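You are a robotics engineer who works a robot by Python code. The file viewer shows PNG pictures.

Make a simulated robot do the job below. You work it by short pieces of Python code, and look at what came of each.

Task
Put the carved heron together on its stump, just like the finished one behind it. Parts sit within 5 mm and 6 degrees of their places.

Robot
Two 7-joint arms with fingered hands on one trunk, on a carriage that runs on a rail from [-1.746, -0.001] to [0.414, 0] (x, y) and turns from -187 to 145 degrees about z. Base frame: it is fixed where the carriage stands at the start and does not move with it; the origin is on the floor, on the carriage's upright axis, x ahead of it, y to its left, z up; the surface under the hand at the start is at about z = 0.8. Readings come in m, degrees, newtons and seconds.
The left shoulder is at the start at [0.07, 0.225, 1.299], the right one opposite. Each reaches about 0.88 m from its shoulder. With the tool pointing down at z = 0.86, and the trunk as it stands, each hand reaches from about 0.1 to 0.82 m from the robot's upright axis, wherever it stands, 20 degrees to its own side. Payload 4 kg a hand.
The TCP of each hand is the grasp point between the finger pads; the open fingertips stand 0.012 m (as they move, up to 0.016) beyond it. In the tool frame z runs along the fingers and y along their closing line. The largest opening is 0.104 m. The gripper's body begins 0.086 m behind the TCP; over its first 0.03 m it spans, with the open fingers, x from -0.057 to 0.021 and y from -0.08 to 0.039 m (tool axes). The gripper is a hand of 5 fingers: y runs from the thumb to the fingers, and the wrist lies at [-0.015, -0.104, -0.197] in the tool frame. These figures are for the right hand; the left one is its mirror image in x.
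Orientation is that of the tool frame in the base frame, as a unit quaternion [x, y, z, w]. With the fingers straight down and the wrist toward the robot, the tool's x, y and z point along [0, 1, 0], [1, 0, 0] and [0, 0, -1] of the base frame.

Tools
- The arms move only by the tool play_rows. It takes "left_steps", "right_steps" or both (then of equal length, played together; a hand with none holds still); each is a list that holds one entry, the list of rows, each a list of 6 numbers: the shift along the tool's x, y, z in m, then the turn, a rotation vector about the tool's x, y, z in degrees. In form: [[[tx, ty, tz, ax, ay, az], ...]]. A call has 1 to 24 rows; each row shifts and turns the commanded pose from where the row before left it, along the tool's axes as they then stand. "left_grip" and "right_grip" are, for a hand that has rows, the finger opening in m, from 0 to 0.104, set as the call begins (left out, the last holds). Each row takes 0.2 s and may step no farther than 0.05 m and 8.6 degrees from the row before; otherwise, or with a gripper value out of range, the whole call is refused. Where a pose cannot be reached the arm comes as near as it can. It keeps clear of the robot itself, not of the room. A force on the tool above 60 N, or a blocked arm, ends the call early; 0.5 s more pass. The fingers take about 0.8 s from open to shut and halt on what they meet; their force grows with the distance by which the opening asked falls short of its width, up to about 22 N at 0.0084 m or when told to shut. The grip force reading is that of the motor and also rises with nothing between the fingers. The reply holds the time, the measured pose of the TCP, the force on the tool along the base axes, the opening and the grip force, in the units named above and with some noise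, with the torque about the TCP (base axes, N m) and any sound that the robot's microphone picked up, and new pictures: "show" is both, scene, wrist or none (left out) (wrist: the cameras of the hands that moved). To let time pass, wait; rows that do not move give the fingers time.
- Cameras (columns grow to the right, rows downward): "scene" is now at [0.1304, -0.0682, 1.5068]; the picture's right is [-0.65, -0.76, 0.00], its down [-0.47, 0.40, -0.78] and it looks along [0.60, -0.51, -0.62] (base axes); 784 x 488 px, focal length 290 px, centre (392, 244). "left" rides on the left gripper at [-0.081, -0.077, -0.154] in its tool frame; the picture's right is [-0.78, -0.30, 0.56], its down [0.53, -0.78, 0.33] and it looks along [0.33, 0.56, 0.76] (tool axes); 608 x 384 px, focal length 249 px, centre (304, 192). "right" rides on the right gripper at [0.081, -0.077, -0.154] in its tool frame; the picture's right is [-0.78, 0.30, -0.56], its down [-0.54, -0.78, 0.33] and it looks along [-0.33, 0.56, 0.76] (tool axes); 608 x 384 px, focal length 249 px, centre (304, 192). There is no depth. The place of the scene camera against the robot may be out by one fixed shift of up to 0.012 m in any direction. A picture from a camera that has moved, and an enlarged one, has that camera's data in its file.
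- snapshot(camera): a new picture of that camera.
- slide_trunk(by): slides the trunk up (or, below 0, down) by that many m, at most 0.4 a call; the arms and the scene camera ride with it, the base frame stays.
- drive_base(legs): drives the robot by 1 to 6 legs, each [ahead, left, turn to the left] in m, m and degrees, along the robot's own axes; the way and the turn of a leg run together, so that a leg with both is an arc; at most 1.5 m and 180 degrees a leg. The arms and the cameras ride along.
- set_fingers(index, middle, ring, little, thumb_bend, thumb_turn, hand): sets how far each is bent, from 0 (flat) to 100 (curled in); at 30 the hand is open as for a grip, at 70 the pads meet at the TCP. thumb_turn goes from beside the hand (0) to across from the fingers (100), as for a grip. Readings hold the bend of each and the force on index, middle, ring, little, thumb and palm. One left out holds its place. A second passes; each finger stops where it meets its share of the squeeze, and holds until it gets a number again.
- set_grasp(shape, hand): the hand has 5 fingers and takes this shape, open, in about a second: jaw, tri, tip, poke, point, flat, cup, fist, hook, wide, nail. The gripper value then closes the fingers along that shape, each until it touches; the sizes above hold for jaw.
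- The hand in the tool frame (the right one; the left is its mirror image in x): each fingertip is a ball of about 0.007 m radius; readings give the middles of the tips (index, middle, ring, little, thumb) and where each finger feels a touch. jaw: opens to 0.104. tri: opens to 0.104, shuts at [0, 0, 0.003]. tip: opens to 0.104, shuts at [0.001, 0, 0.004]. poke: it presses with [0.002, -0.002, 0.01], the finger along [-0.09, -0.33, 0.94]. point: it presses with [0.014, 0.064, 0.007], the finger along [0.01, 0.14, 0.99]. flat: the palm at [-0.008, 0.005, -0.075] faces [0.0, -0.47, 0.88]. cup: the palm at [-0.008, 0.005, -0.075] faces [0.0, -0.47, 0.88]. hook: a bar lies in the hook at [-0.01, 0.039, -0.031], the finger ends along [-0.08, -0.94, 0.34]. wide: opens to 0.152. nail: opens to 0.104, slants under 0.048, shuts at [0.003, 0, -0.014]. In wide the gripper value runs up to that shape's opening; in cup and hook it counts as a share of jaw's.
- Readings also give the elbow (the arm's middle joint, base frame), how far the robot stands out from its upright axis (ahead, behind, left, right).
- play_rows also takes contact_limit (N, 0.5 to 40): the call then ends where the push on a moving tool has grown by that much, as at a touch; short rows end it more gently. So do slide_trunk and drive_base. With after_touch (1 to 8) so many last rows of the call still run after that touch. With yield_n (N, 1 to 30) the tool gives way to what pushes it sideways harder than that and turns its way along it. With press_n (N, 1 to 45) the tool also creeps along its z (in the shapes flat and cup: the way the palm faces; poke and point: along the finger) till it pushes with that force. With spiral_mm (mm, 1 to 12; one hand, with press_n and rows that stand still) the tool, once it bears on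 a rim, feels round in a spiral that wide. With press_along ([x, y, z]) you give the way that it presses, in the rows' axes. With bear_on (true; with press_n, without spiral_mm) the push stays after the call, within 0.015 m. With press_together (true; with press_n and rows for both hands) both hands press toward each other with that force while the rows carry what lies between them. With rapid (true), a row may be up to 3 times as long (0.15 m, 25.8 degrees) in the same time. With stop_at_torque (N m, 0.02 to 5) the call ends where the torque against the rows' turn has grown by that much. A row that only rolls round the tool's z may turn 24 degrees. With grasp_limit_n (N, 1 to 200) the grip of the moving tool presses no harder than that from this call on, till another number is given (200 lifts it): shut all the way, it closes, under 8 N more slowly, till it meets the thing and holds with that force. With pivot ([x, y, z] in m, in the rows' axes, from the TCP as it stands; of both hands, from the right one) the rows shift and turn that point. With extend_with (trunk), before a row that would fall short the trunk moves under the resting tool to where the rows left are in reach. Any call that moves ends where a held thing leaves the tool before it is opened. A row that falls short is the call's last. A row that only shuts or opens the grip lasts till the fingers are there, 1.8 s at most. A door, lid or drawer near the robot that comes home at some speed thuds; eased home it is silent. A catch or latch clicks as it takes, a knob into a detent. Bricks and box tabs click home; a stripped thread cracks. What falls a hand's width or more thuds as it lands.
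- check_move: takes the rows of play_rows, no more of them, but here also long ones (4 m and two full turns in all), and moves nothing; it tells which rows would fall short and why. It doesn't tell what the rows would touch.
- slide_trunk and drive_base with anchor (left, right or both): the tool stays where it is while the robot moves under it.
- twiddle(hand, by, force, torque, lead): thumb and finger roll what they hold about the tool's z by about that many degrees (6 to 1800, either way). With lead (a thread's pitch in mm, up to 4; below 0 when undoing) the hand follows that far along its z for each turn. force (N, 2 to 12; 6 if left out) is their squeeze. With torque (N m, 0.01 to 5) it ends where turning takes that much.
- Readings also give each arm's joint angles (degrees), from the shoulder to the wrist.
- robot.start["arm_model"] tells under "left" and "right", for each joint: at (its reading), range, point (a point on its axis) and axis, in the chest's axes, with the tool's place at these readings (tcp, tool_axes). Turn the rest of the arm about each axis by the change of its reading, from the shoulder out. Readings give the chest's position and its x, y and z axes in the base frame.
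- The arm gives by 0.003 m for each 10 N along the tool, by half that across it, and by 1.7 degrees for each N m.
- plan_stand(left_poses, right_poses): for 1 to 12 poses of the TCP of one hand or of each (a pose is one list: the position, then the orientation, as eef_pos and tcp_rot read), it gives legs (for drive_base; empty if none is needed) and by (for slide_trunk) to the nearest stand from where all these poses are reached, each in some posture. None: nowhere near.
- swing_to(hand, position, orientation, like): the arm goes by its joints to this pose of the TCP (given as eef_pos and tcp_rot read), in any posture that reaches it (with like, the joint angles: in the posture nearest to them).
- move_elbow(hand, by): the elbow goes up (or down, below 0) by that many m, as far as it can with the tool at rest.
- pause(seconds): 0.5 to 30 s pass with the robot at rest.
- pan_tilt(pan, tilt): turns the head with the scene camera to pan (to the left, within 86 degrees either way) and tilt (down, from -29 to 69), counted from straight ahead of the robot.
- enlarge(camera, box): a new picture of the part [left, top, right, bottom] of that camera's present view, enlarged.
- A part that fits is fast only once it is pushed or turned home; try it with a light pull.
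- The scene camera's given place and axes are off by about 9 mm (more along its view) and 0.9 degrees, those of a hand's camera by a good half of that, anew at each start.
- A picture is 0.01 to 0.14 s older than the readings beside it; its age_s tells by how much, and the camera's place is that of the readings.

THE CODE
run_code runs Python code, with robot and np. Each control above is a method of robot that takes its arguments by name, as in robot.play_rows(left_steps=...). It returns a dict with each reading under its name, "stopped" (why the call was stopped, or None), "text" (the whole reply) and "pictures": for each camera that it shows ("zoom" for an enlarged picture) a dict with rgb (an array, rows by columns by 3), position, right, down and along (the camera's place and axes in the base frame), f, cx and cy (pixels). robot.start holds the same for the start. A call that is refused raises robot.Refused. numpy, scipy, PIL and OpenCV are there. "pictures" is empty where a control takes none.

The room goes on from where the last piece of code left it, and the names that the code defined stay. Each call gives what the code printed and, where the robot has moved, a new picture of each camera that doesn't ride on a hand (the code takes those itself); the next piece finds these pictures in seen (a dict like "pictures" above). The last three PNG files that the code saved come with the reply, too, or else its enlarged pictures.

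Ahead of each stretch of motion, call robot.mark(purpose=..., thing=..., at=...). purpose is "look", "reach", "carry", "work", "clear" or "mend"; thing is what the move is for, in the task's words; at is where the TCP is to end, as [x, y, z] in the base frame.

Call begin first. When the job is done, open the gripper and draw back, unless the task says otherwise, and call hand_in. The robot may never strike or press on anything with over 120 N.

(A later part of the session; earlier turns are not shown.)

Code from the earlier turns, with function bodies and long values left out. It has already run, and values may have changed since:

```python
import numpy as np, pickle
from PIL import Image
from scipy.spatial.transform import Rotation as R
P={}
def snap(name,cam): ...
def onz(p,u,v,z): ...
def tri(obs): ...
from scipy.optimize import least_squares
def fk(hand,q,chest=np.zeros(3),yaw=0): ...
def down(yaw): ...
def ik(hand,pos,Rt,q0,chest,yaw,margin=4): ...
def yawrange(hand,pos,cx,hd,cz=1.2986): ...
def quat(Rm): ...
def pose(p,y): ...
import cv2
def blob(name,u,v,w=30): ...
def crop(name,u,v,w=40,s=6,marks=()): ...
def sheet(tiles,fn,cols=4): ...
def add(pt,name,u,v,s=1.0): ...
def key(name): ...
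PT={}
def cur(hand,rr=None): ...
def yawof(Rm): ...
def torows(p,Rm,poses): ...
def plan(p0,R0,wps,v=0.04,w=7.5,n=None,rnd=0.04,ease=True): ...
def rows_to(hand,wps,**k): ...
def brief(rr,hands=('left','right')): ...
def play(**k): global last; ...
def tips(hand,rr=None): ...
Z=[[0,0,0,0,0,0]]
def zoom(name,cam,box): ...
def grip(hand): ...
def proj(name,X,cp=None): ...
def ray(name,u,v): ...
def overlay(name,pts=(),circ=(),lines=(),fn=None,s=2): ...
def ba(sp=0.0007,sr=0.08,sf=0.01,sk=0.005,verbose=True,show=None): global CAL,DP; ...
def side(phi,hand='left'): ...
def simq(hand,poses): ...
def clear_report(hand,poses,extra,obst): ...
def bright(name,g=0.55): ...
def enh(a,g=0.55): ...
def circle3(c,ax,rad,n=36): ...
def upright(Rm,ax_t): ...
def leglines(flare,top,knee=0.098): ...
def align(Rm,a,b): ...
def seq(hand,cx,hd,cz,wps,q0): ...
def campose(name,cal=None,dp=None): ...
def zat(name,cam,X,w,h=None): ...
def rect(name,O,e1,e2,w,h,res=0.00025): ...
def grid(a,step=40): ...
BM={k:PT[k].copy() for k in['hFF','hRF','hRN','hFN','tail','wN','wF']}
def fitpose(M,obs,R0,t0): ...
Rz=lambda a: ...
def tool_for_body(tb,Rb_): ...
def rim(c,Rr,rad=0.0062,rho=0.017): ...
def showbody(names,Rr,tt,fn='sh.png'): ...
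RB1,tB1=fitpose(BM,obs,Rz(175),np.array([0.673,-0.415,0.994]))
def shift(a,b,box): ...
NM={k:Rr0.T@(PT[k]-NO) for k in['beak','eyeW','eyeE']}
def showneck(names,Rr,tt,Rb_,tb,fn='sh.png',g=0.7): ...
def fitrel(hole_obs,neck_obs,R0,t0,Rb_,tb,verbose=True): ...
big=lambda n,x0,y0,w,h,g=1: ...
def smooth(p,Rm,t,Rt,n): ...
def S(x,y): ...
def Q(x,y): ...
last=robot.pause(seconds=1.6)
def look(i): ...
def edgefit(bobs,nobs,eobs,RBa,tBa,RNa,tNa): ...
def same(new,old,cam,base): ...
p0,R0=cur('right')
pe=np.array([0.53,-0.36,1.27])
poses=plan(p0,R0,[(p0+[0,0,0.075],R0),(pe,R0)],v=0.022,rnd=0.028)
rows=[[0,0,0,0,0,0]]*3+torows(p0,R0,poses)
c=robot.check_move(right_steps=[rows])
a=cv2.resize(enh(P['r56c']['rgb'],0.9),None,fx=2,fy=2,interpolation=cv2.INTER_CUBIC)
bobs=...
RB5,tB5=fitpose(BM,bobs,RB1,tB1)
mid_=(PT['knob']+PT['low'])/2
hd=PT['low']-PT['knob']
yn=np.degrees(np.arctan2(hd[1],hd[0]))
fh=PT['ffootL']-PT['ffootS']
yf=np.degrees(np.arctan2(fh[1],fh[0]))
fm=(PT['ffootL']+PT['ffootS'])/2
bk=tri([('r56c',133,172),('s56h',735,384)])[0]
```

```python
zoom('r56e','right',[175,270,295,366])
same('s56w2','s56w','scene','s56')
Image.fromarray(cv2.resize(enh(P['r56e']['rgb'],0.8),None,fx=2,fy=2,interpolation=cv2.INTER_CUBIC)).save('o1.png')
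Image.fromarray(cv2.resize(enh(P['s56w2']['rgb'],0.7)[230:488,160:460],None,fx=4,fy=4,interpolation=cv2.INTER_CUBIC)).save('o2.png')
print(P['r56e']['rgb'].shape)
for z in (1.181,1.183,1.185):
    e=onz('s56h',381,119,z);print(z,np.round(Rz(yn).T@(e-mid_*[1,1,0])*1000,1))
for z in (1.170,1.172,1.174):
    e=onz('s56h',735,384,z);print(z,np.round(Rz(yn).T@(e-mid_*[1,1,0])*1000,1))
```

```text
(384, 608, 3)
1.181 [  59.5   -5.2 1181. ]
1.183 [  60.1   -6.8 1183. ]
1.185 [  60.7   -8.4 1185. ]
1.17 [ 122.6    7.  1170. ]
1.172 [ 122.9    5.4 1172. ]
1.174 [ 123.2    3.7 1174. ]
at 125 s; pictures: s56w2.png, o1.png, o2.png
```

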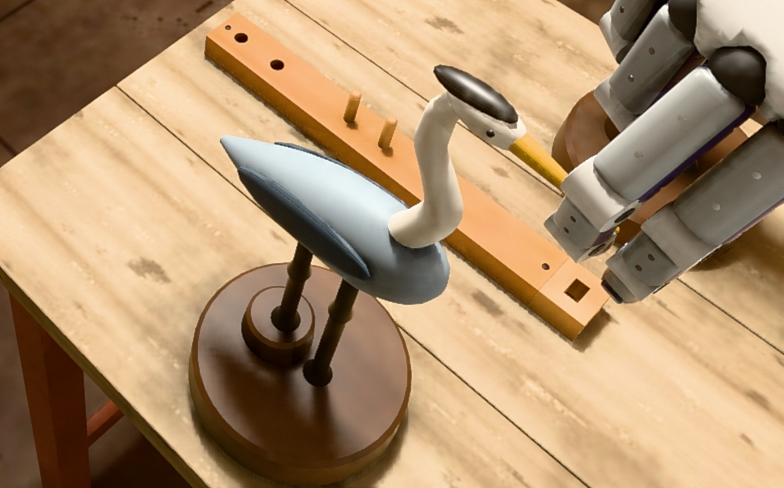

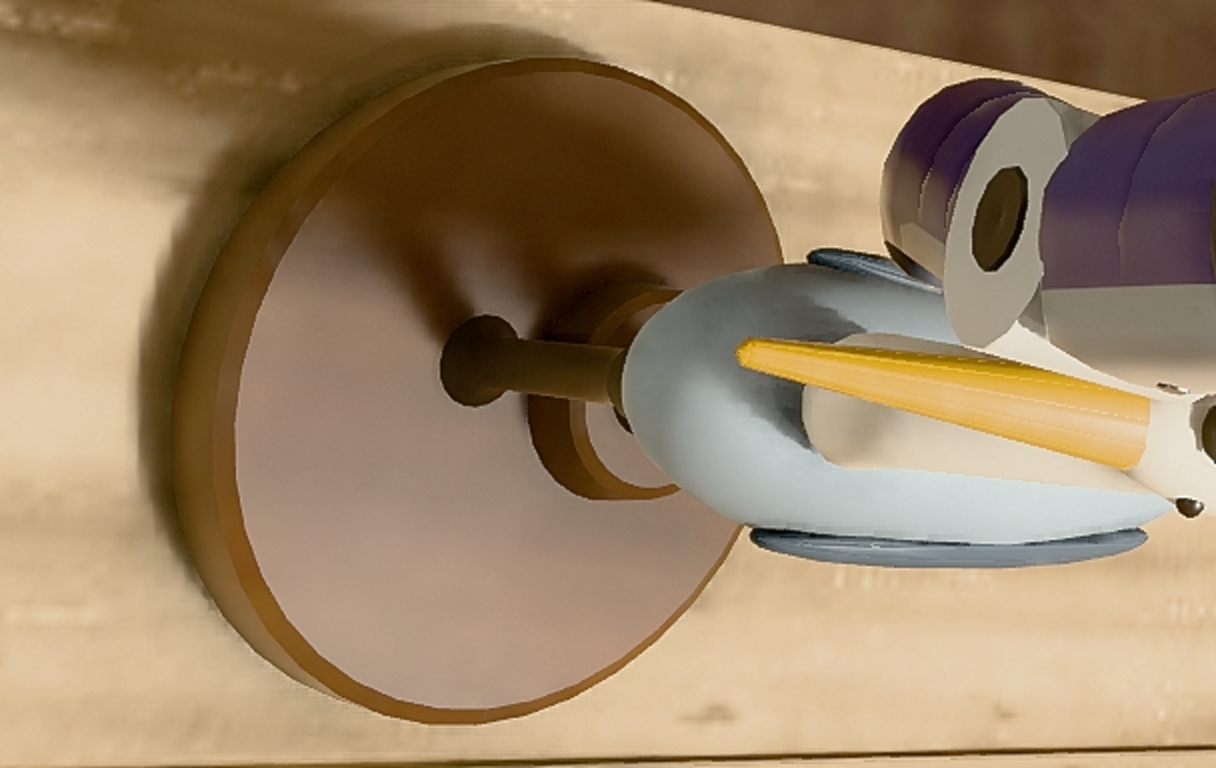

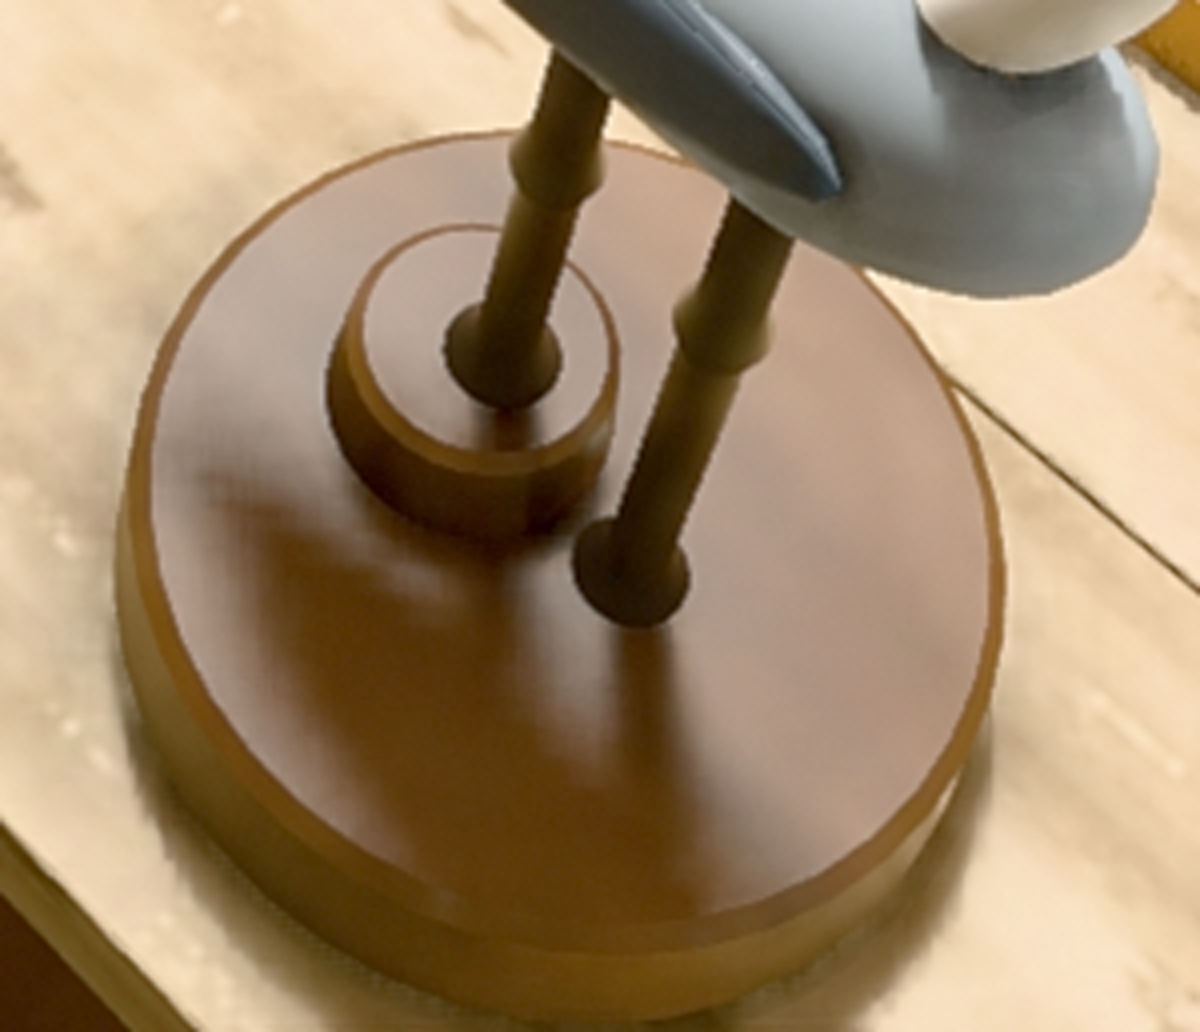

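```python
fS=onz('s56w2',160+503/4,230+352/4,0.866);fL=onz('s56w2',160+631/4,230+571/4,0.841);print(fS,fL)
m2=(fS+fL)/2*[1,1,0];y2=np.degrees(np.arctan2(*(fL-fS)[[1,0]]));print(m2,y2)
off=(np.array([482/2,360/2])-proj('r56e',fL))/P['r56e']['f'];print('right camera offset, deg',np.degrees(off))
o=off*P['r56c']['f']
bobs=[('tail','s56c',130,79,1.5),('tail','l56c',181,46,1),('wF','s56c',452,388,2.5),('wF','l56c',530,350,1),('wF','r56c',177.5-o[0],111.5-o[1],3),('wN','r56c',141.5-o[0],287-o[1],3)]
RB5,tB5=fitpose(BM,bobs,RB1,tB1)
F=lambda X:np.round(Rz(y2).T@(X-m2)*1000,1)
print('body',R.from_matrix(Rz(y2).T@RB5).as_euler('ZYX',degrees=True),F(tB5))
hc5=RB5@np.mean([BM[k] for k in['hFF','hRF','hRN','hFN']],0)+tB5;print('socket',F(hc5))
nobs=[('beak','r56c',133-o[0],172-o[1],3),('beak','s56h',735,384,2),('eyeE','s56h',381,119,1.5),('eyeW','r56c',419-o[0],270-o[1],3)]
def f(x):
    Rr=R.from_rotvec(x[3:]).as_matrix()@RB5;tt=hc5-[0,0,0.019]+x[:3]
    return np.r_[np.concatenate([(proj(n,Rr@NM[k]+tt)-[u,v])/s for k,n,u,v,s in nobs]),x[:3]/[0.0007,0.0007,0.002]]
s_=least_squares(f,np.zeros(6),x_scale=0.001);RN5=R.from_rotvec(s_.x[3:]).as_matrix()@RB5;tN5=hc5-[0,0,0.019]+s_.x[:3]
print(np.round(s_.fun,1));print('neck',R.from_matrix(Rz(y2).T@RN5).as_euler('ZYX',degrees=True),'total',np.degrees(R.from_matrix(Rz(y2).T@RN5).magnitude()))
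for k,v in dict(peg=[0,0,0],base=[0,0,0.02],middle=[0.03,0,0.08],head=[0.023,0,0.139],beak=NM['beak']).items():
    print(k,F(RN5@np.array(v)+tN5),'nominal',np.round((np.array([0.0385,0,1.0455])+v)*1000,1))
```

```text
[ 0.6923 -0.4172  0.866 ] [ 0.6542 -0.4136  0.841 ]
[ 0.6732 -0.4154  0.    ] 174.599757880214
right camera offset, deg [0.284  0.2592]
{'tail/s56c': [-0.2, -0.4], 'tail/l56c': [-0.2, 0.1], 'wF/s56c': [3.5, -5.5], 'wF/l56c': [-0.4, 1.3], 'wF/r56c': [7.3, -3.2], 'wN/r56c': [-0.1, 0.4]}
sd [0.297  0.9463 0.424  1.4841 0.3892 0.4815]
body [ 1.0515  0.2631 -3.3023] [ -0.5  -1.2 993.9]
socket [  39.6    3.5 1062.5]
[-0.1 -0.2 -1.5 -1.5  1.4  0.3 -1.1 -1.6 -0.1 -0.1 -0.5]
neck [ 2.2716 -1.16    0.2047] total 2.560626437294066
peg [  39.7    3.6 1042.5] nominal [  38.5    0.  1045.5]
base [  39.3    3.5 1062.4] nominal [  38.5    0.  1065.5]
middle [  68.     4.4 1123. ] nominal [  68.5    0.  1125.5]
head [  59.9    3.9 1181.9] nominal [  61.5    0.  1184.5]
beak [ 122.5    6.7 1171.7] nominal [ 123.9    0.3 1173.1]
at 125 s; pictures: none, as the robot has not moved
```

```python
p0,R0=cur('right')
T=np.array(tips('right')); print(T)
th=T[4]-p0;print('thumb offset',th, R0.T@th)
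W=lambda x,y,z:m2+Rz(y2)@np.array([x,y,0])+[0,0,z]
bpt=RN5@(NM['beak']+(np.array([0.04,0,0.134])-NM['beak'])*0.42)+tN5;print('beak point',F(bpt))
pa=W(0.103,0.023,bpt[2]+0.0005)-th;print(pa)
poses=plan(p0,R0,[(pa+[0,0,0.05],R0),(pa,R0)],v=0.018,rnd=0.022)
print(np.array([F(q+th) for q,_ in poses]))
rows=torows(p0,R0,poses);print(robot.check_move(right_steps=[rows])['text'][:300])
```

```text
[[ 0.5322 -0.3218  1.2643]
 [ 0.549  -0.3274  1.2662]
 [ 0.5468 -0.3749  1.3256]
 [ 0.5567 -0.3785  1.3321]
 [ 0.5207 -0.3961  1.2636]]
thumb offset [-0.0091 -0.0363 -0.0044] [-0.0005 -0.0376  0.0029]
beak point [ 103.3    5.8 1174. ]
[ 0.5776 -0.3922  1.1789]
[[ 149.4   -2.5 1260.3]
 [ 140.4    2.5 1253.4]
 [ 128.3    9.1 1244. ]
 [ 116.3   15.7 1234.7]
 [ 107.6   20.5 1223.3]
 [ 103.4   22.8 1209.2]
 [ 103.    23.  1192.8]
 [ 103.    23.  1180.4]
 [ 103.    23.  1174.5]]
every row is in reach
right fingertips at the last pose, as now bent (base frame): [[0.581, -0.355, 1.177], [0.598, -0.359, 1.178], [0.596, -0.407, 1.238], [0.606, -0.411, 1.244], [0.569, -0.429, 1.175]]
at 125 s; pictures: scene
```

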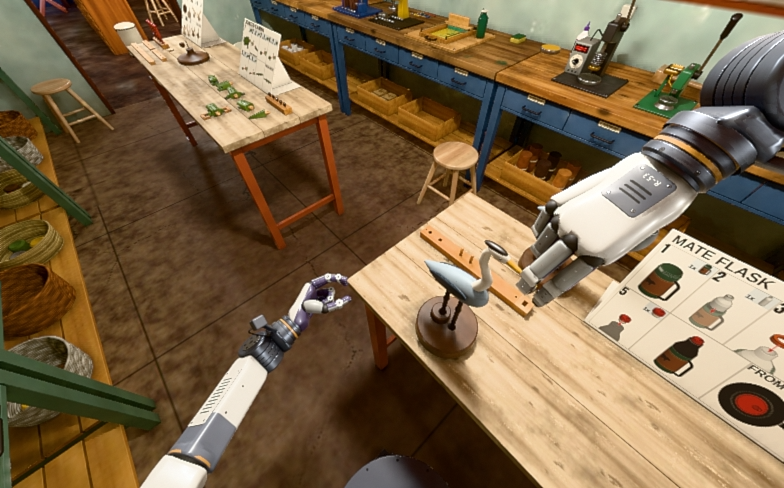

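```python
robot.mark(purpose='mend',thing='heron neck and head',at=pa.round(4).tolist())
play(right=rows)
brief(last,['right']);print([F(t) for t in tips('right')])
snap('s57','scene');snap('r57','right')
same('s57c','s38c','scene','s38');same('s57h','s56h','scene','s56')
zat('r57b','right',bpt,130)
a=enh(overlay('r57b',pts=[RN5@NM['beak']+tN5,bpt,tips('right')[4]],lines=[],s=1),0.8)
sheet([P['s57c']['rgb'],P['s57h']['rgb'],a,P['r57']['rgb']],'o2.png',2)
```

```text
t 127.2 stopped None
right [ 0.5774 -0.3924  1.1784] yaw 75.0 z-axis [ 0.0894  0.0204 -0.9958] F [0.1, -0.7, -0.4] T [0.01, 0.01, 0.03] gap 0.0613 0.1 
   ff [0.1, 0.0, 0.1, 0.0, 0.0, 0.0] q [56.4, 56.5, -48.1, 117.5, 112.8, -86.9, -61.7] elbow [0.2456, -0.532, 1.272]
[array([  99. ,  -51.9, 1174.8]), array([  81.7,  -48. , 1176.7]), array([  79.1,   -0.4, 1236. ]), array([  68.9,    2.2, 1242.4]), array([ 103.1,   23.2, 1173.9])]
at 127 s; pictures: scene, s57h.png, r57b.png, o2.png
```

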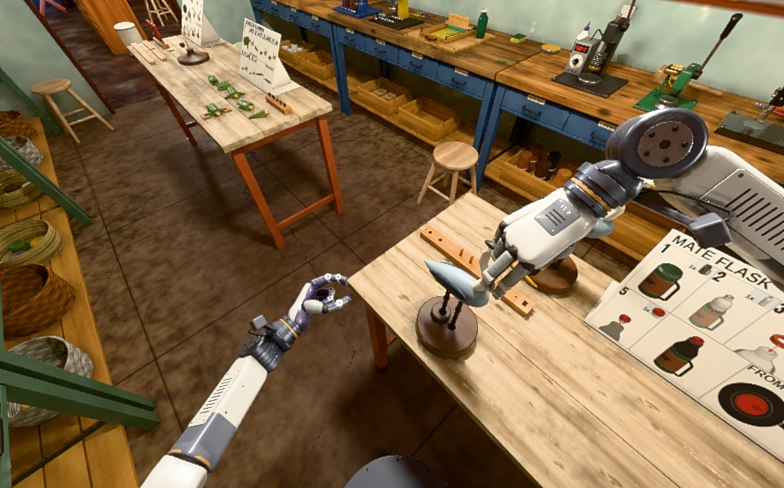

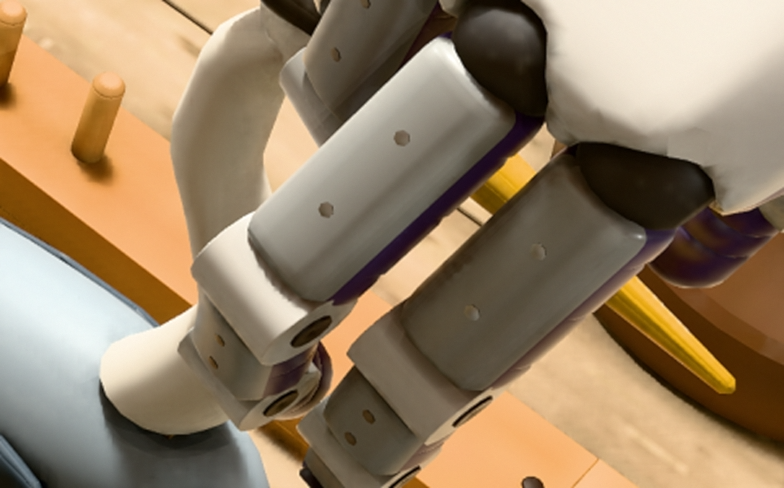

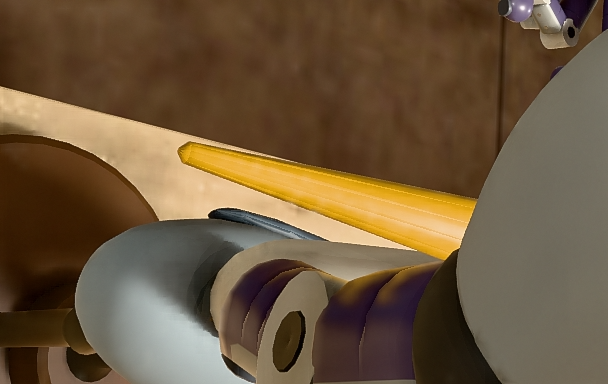

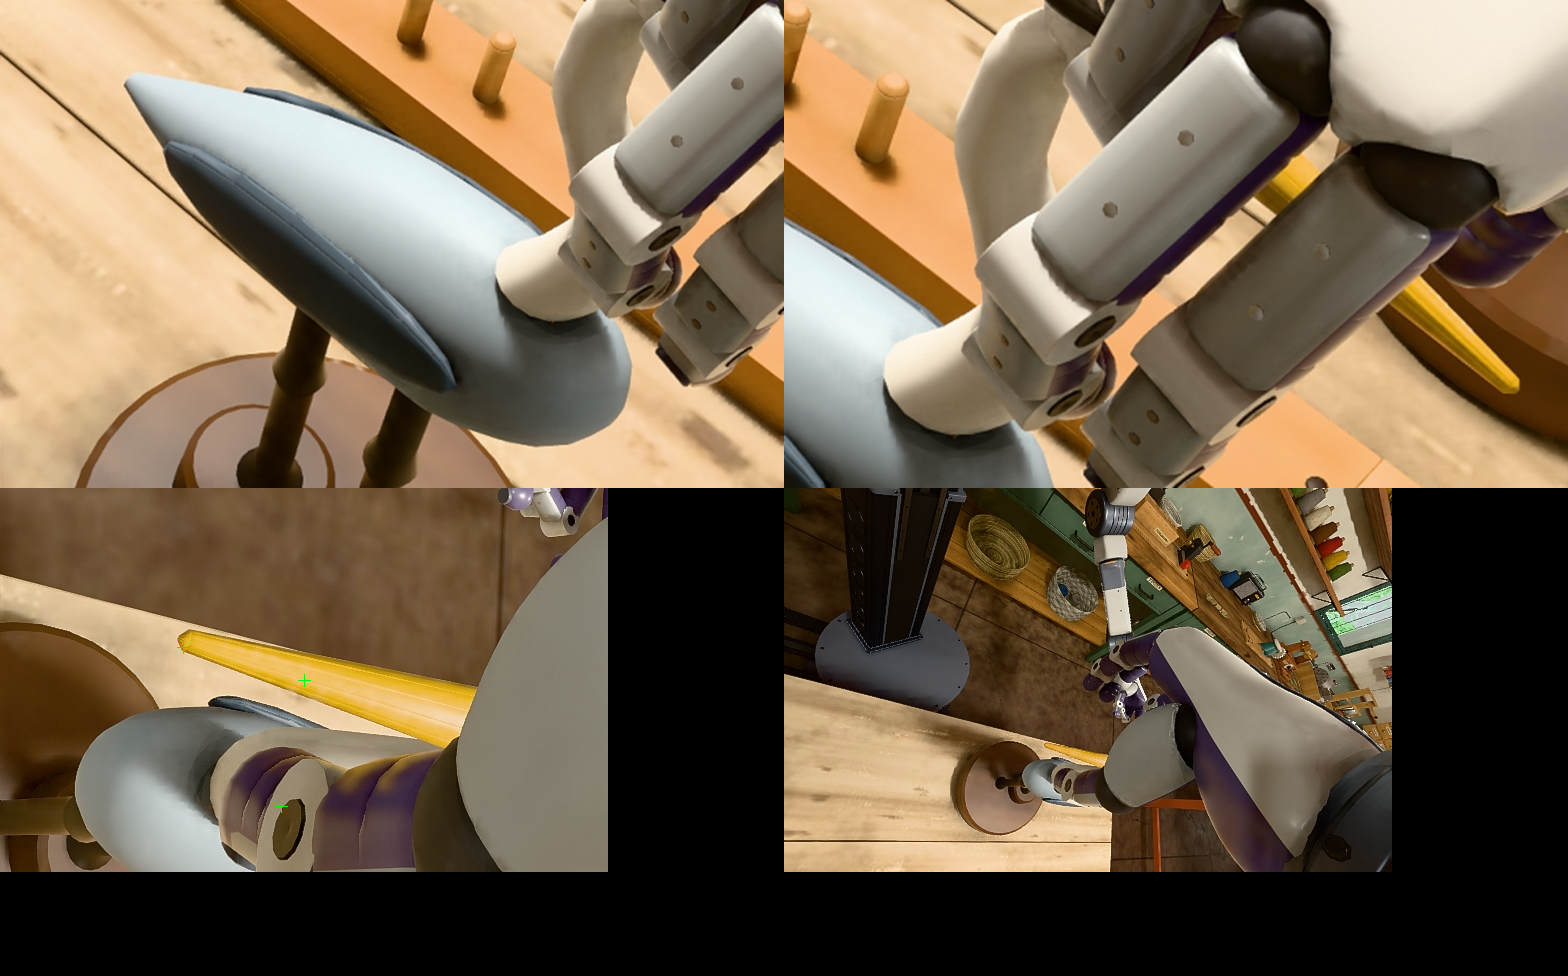

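```python
print(F(tri([('s57h',730,387),('r57b',182,152.5)])[0]))
p0,R0=cur('right')
pt=p0+Rz(y2)@np.array([0,-0.0145,0])
rows=torows(p0,R0,smooth(p0,R0,pt,R0,7))
robot.mark(purpose='mend',thing='heron neck and head',at=pt.round(4).tolist())
play(right=rows,contact_limit=3)
brief(last,['right']);print(F(tips('right')[4]))
def chk(i):
    snap('s%d'%i,'scene');snap('r%d'%i,'right')
    same('s%dc'%i,'s38c','scene','s38');same('s%dh'%i,'s56h','scene','s56');same('l%dc'%i,'l38c','left','l38')
    zat('r%db'%i,'right',W(0.095,0,1.174),130)
    sheet([P['s%dc'%i]['rgb'],P['s%dh'%i]['rgb'],enh(P['r%db'%i]['rgb'],0.8),enh(P['l%dc'%i]['rgb'],0.7)],'o2.png',2)
chk(58)
```

```text
[ 122.9    5.8 1171.6]
t 128.9 stopped None
right [ 0.58   -0.3774  1.1795] yaw 74.7 z-axis [ 0.0891  0.0182 -0.9959] F [-0.2, -0.1, 0.9] T [-0.01, -0.03, -0.01] gap 0.0613 0.0 
   ff [0.0, 0.1, 0.1, 0.1, 0.0, 0.1] q [56.5, 55.5, -48.5, 119.3, 111.9, -85.9, -59.2] elbow [0.2521, -0.5335, 1.2704]
[ 102.1    8.  1175.1]
at 129 s; pictures: scene, l58c.png, r58b.png, o2.png
```

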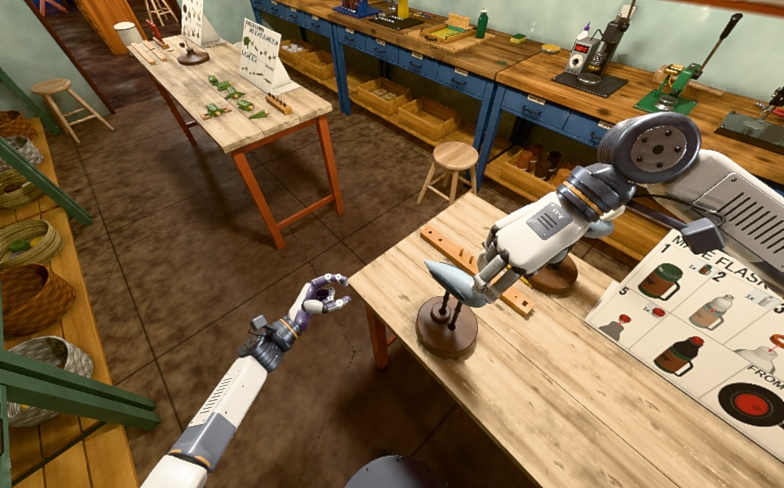

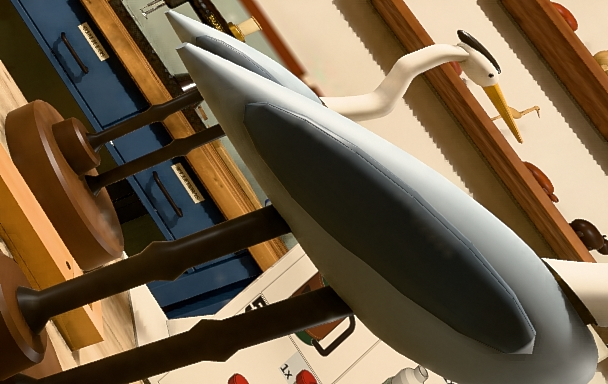

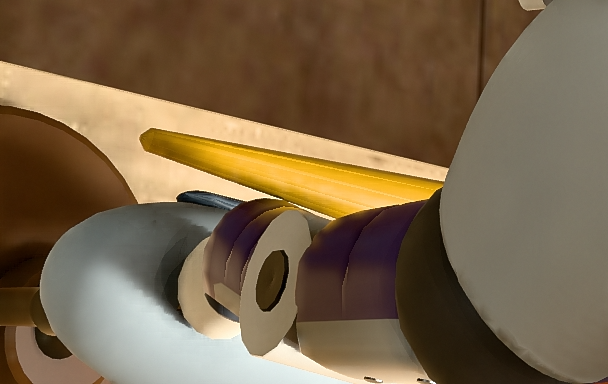

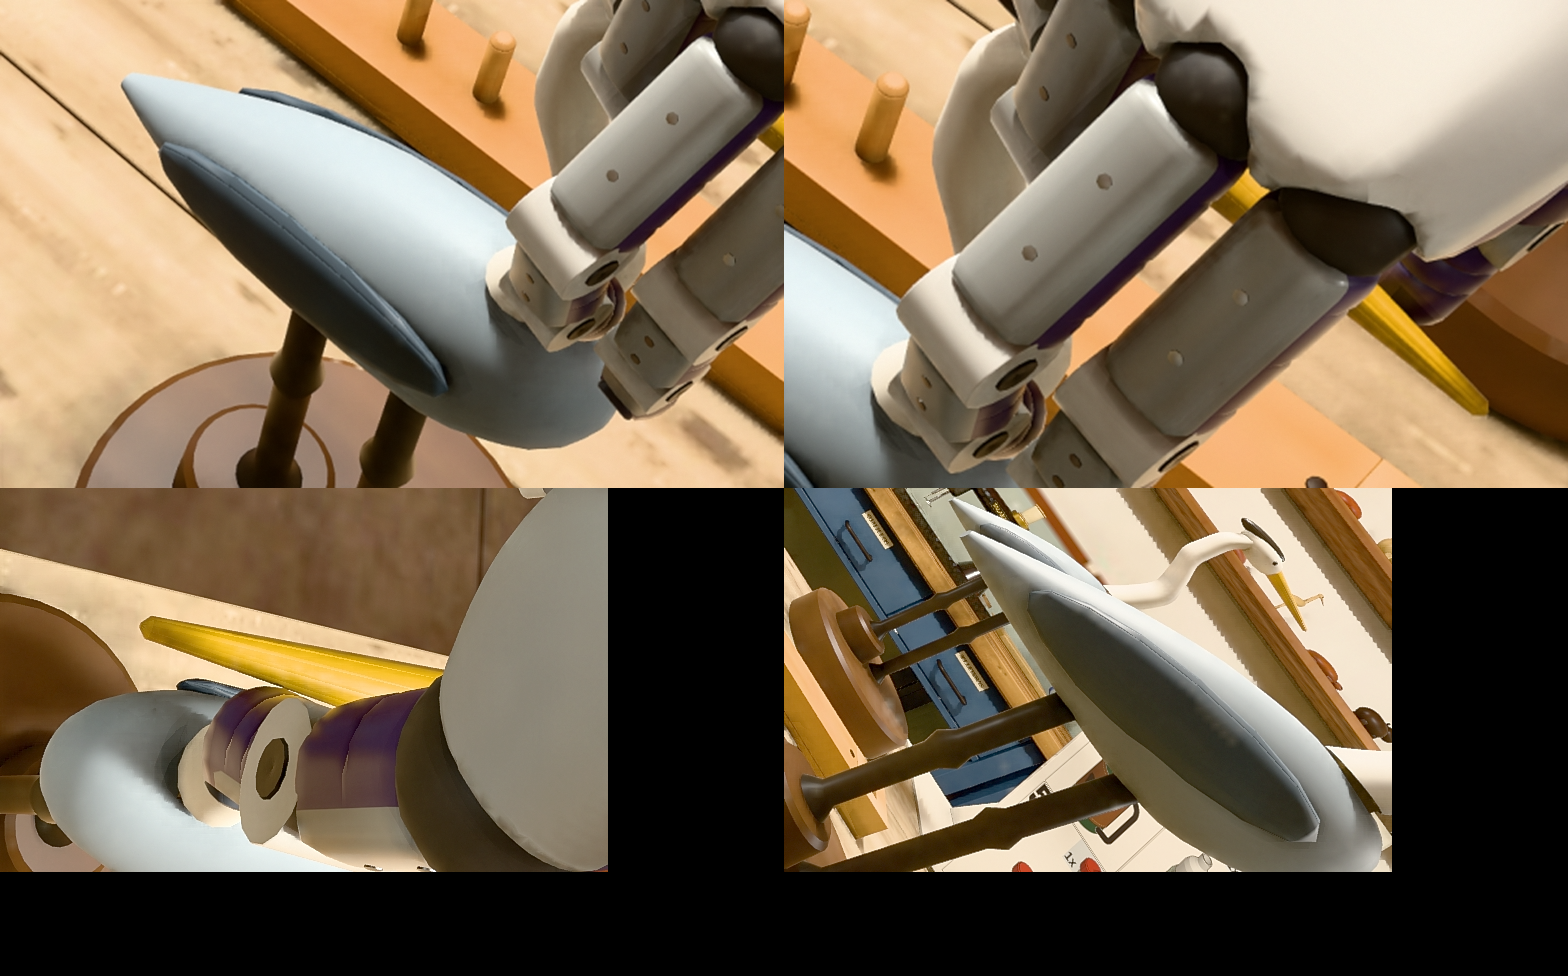

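```python
print('beak',F(tri([('s58h',698,408),('r58b',143,141)])[0]))
def bodyfit(i,ts,ws,tl,wl):
    # shifts against the pictures of station 38, whose pose is known
    ref={('tail','s'):(141,69),('wF','s'):(439,385),('tail','l'):(181,43),('wF','l'):(532,351)}
    ob=[]
    for (k,c),uv in zip([('tail','s'),('wF','s'),('tail','l'),('wF','l')],[ts,ws,tl,wl]):
        q=proj(c+'38c',RB1@BM[k]+tB1)+np.array(uv)-ref[(k,c)];ob.append((k,'%s%dc'%(c,i),*q,1))
    for k in['tail','wF']:
        X=tri([(n,u,v) for kk,n,u,v,_ in ob if kk==k])[0];print(k,F(X),'nominal',np.round(BM[k]*1000+[0,0,994],1))
bodyfit(56,(130,79),(452,388),(181,46),(530,350));bodyfit(58,(127,80),(443,391),(181,47),(532,354))
p0,R0=cur('right')
pt=p0+Rz(y2)@np.array([0,-0.005,0])
rows=torows(p0,R0,smooth(p0,R0,pt,R0,5))
robot.mark(purpose='mend',thing='heron neck and head',at=pt.round(4).tolist())
play(right=rows,contact_limit=2.5)
brief(last,['right']);print(F(tips('right')[4]));chk(59)
```

```text
beak [ 121.6   -0.5 1171. ]
tail [-102.1   -2.9  998.5] nominal [-101.3   -0.4  998.5]
wF [  40.6  -22.3 1039.1] nominal [  39.9  -24.  1039. ]
tail [-102.1   -4.   998.5] nominal [-101.3   -0.4  998.5]
wF [  40.   -24.8 1038.8] nominal [  39.9  -24.  1039. ]
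t 130.1 stopped None
right [ 0.5799 -0.3746  1.1788] yaw 75.0 z-axis [ 0.0894  0.0204 -0.9958] F [-0.3, -0.3, -0.3] T [0.01, 0.02, 0.0] gap 0.0613 0.0 
   ff [0.1, 0.0, 0.0, 0.1, 0.0, 0.1] q [56.5, 55.2, -48.6, 120.0, 111.7, -85.6, -58.4] elbow [0.2511, -0.5378, 1.2671]
[ 102.3    5.2 1174.3]
at 130 s; pictures: scene, l59c.png, r59b.png, o2.png
```

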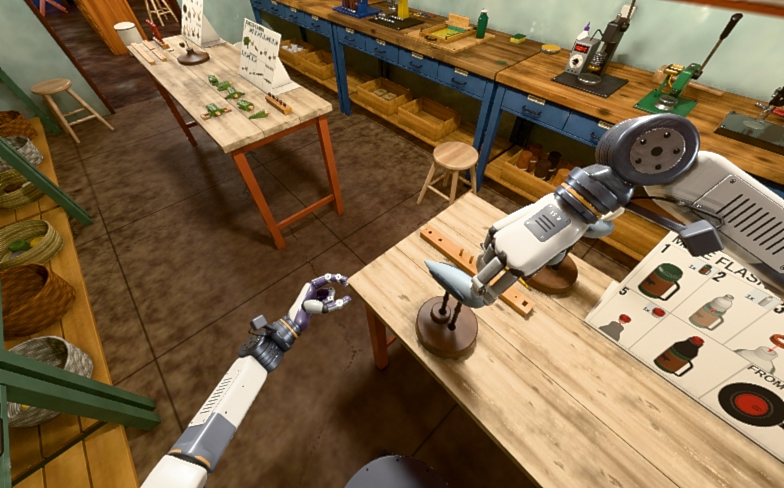

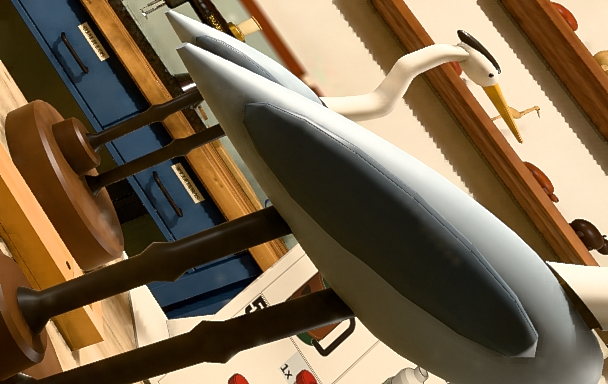

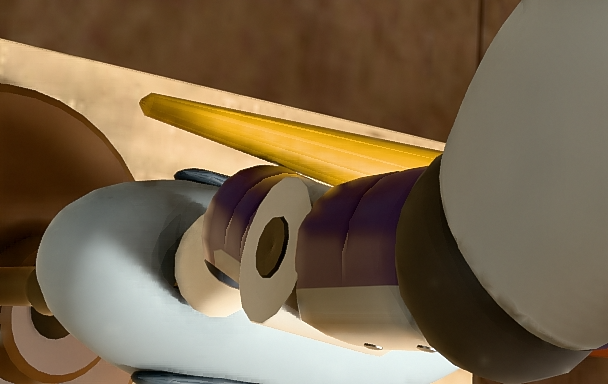

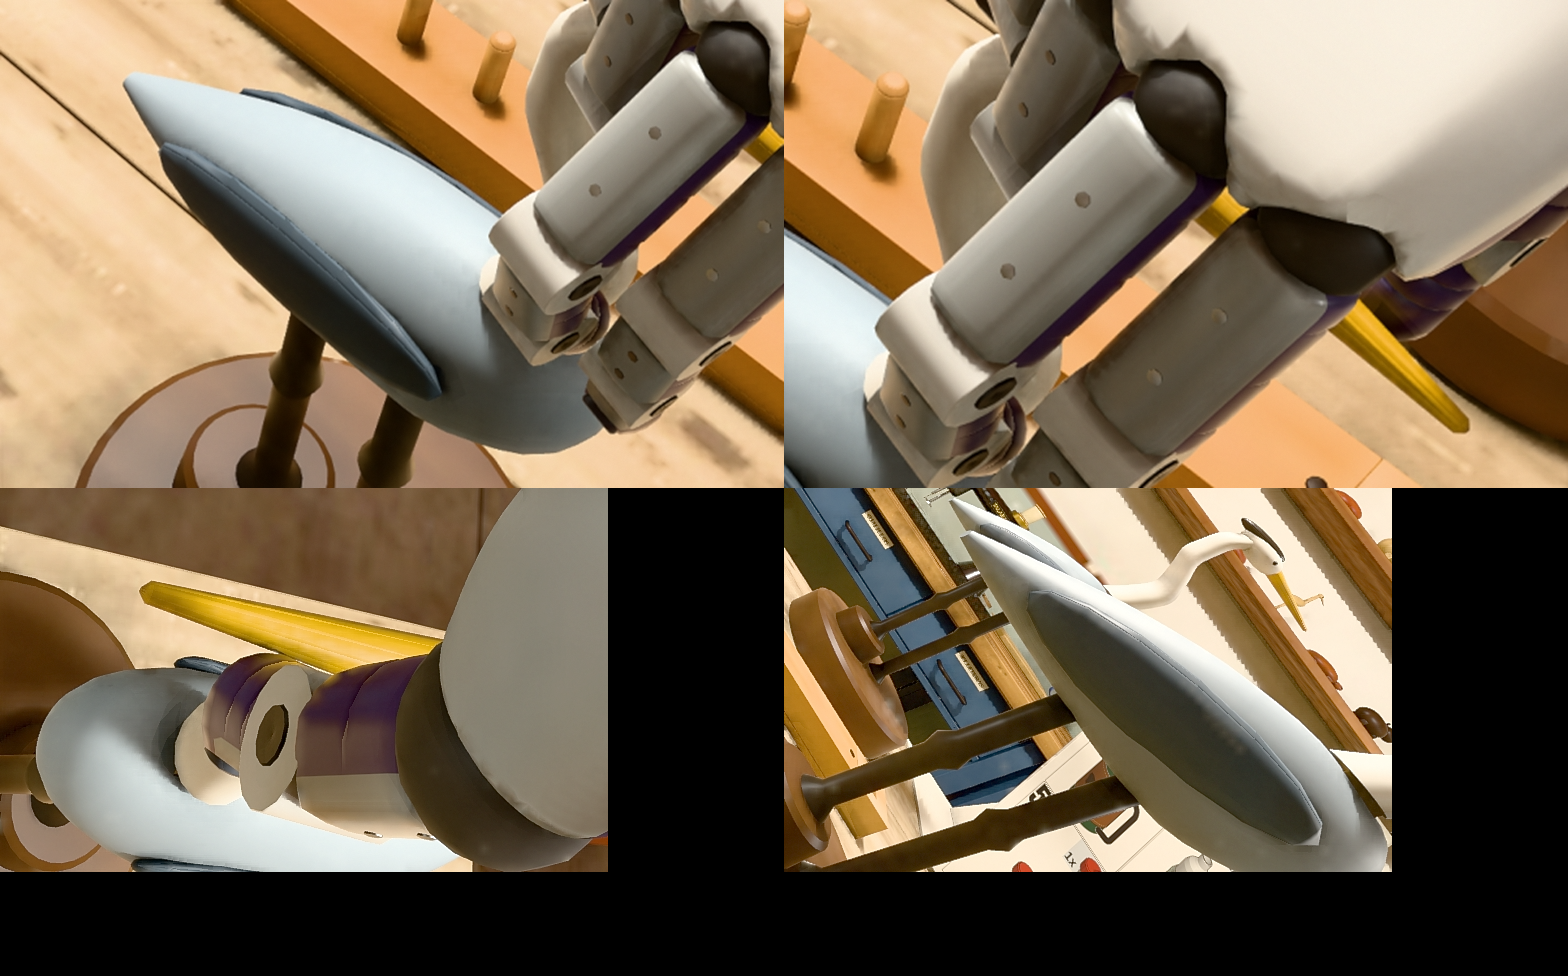

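```python
print('beak',F(tri([('s59h',678,426),('r59b',143,105)])[0]));bodyfit(59,(129,79),(436,394),(181,47),(535,357))
p0,R0=cur('right')
pt=p0+Rz(y2)@np.array([0,0.018,0])+[0,0,0.002]
rows=torows(p0,R0,smooth(p0,R0,pt,R0,7))
robot.mark(purpose='clear',thing='heron neck and head',at=pt.round(4).tolist())
play(right=rows)
brief(last,['right']);print(F(tips('right')[4]));chk(60)
```

```text
beak [ 122.    -5.4 1170.3]
tail [-101.9   -3.3  998.4] nominal [-101.3   -0.4  998.5]
wF [  39.6  -26.9 1038.8] nominal [  39.9  -24.  1039. ]
t 131.9 stopped None
right [ 0.5774 -0.392   1.1822] yaw 75.0 z-axis [ 0.0894  0.0204 -0.9958] F [-0.3, 0.0, 0.4] T [-0.03, 0.0, -0.03] gap 0.0613 0.0 
   ff [0.0, 0.0, 0.1, 0.0, 0.0, 0.0] q [56.5, 56.2, -47.8, 117.6, 112.8, -87.2, -61.2] elbow [0.2441, -0.5335, 1.2719]
[ 103.1   22.8 1177.7]
at 132 s; pictures: scene, l60c.png, r60b.png, o2.png
```

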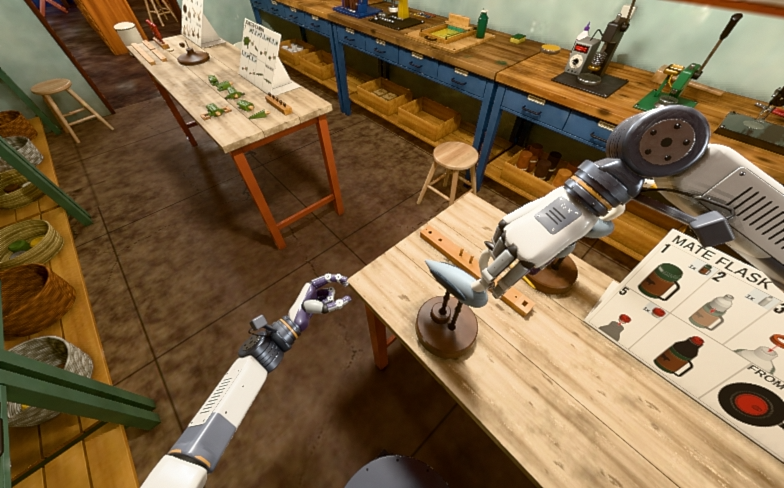

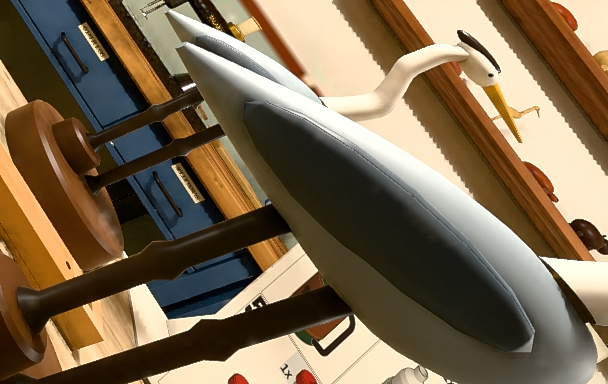

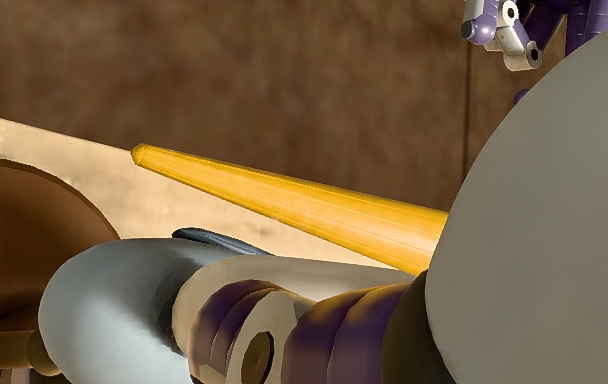

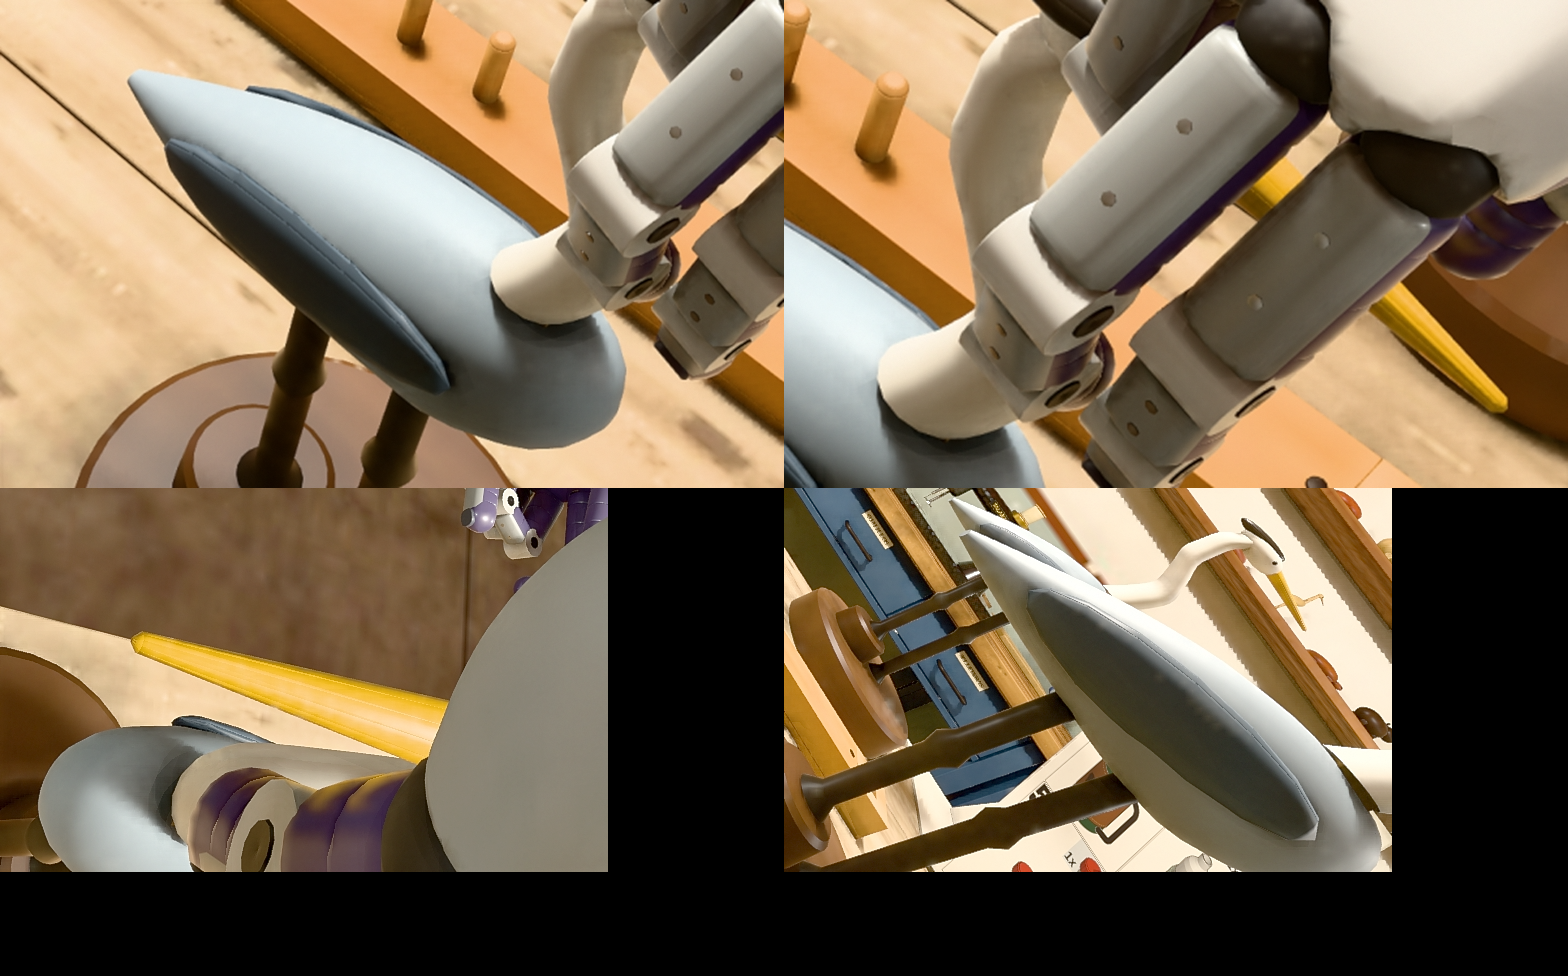

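```python
print('beak',F(tri([('s60h',718,406),('r60b',134,155)])[0]));bodyfit(60,(134,76),(445,389),(180,46),(531,352))
print('model beak',Rz(yf).T@(PT['fbeak']-fm*[1,1,0]))
p0,R0=cur('right')
pe=np.array([0.46,-0.40,1.28])
poses=plan(p0,R0,[(p0+[0,0,0.07],R0),(pe,R0)],v=0.025,rnd=0.028)
print(np.round([q for q,_ in poses],3))
rows=torows(p0,R0,poses);print(robot.check_move(right_steps=[rows])['text'][:300])
```

```text
beak [ 123.4    2.5 1170.6]
tail [-101.9   -1.1  998.3] nominal [-101.3   -0.4  998.5]
wF [  40.  -24. 1039.] nominal [  39.9  -24.  1039. ]
model beak [0.1218 0.0022 1.1745]
[[ 0.577 -0.392  1.19 ]
 [ 0.577 -0.392  1.208]
 [ 0.577 -0.392  1.231]
 [ 0.57  -0.393  1.248]
 [ 0.553 -0.394  1.258]
 [ 0.53  -0.395  1.263]
 [ 0.507 -0.397  1.269]
 [ 0.485 -0.398  1.274]
 [ 0.468 -0.399  1.278]
 [ 0.46  -0.4    1.28 ]]
every row is in reach
right fingertips at the last pose, as now bent (base frame): [[0.464, -0.361, 1.276], [0.48, -0.366, 1.278], [0.479, -0.413, 1.337], [0.488, -0.417, 1.344], [0.452, -0.436, 1.275]]
at 132 s; pictures: scene
```

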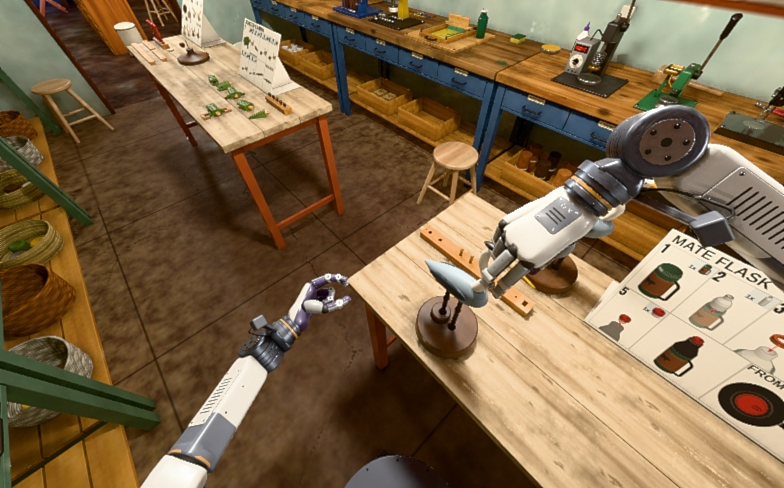

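```python
robot.mark(purpose='clear',thing='heron',at=pe.tolist())
play(right=rows)
brief(last,['right','left'])
snap('s61','scene');snap('r61','right')
same('s61c','s38c','scene','s38');same('s61h','s56h','scene','s56');same('l61c','l38c','left','l38')
zoom('s61w','scene',[395,175,665,365])
sheet([P['s61c']['rgb'],P['s61h']['rgb'],P['s61w']['rgb'],enh(P['l61c']['rgb'],0.7)],'o2.png',2)
```

```text
t 134.4 stopped None
right [ 0.4618 -0.3991  1.2799] yaw 75.0 z-axis [ 0.0894  0.0204 -0.9958] F [0.6, -0.7, 0.3] T [0.0, 0.01, -0.01] gap 0.0613 0.0 
   ff [0.1, 0.0, 0.0, 0.0, 0.0, 0.0] q [57.3, 78.1, -34.0, 126.0, 134.6, -93.2, -64.2] elbow [0.1367, -0.5086, 1.3441]
left [ 0.8749 -0.2526  0.9285] yaw -28.7 z-axis [-0.4808 -0.8768 -0.0014] F [0.3, -0.1, 0.5] T [-0.02, -0.03, 0.02] gap 0.0352 0.0 
   ff [0.0, 0.0, 0.0, 0.1, 0.0, 0.0] q [-2.0, 19.0, -13.6, 73.9, 140.2, -37.3, -37.0] elbow [0.6901, 0.1912, 1.0515]
at 134 s; pictures: scene, l61c.png, s61w.png, o2.png
```

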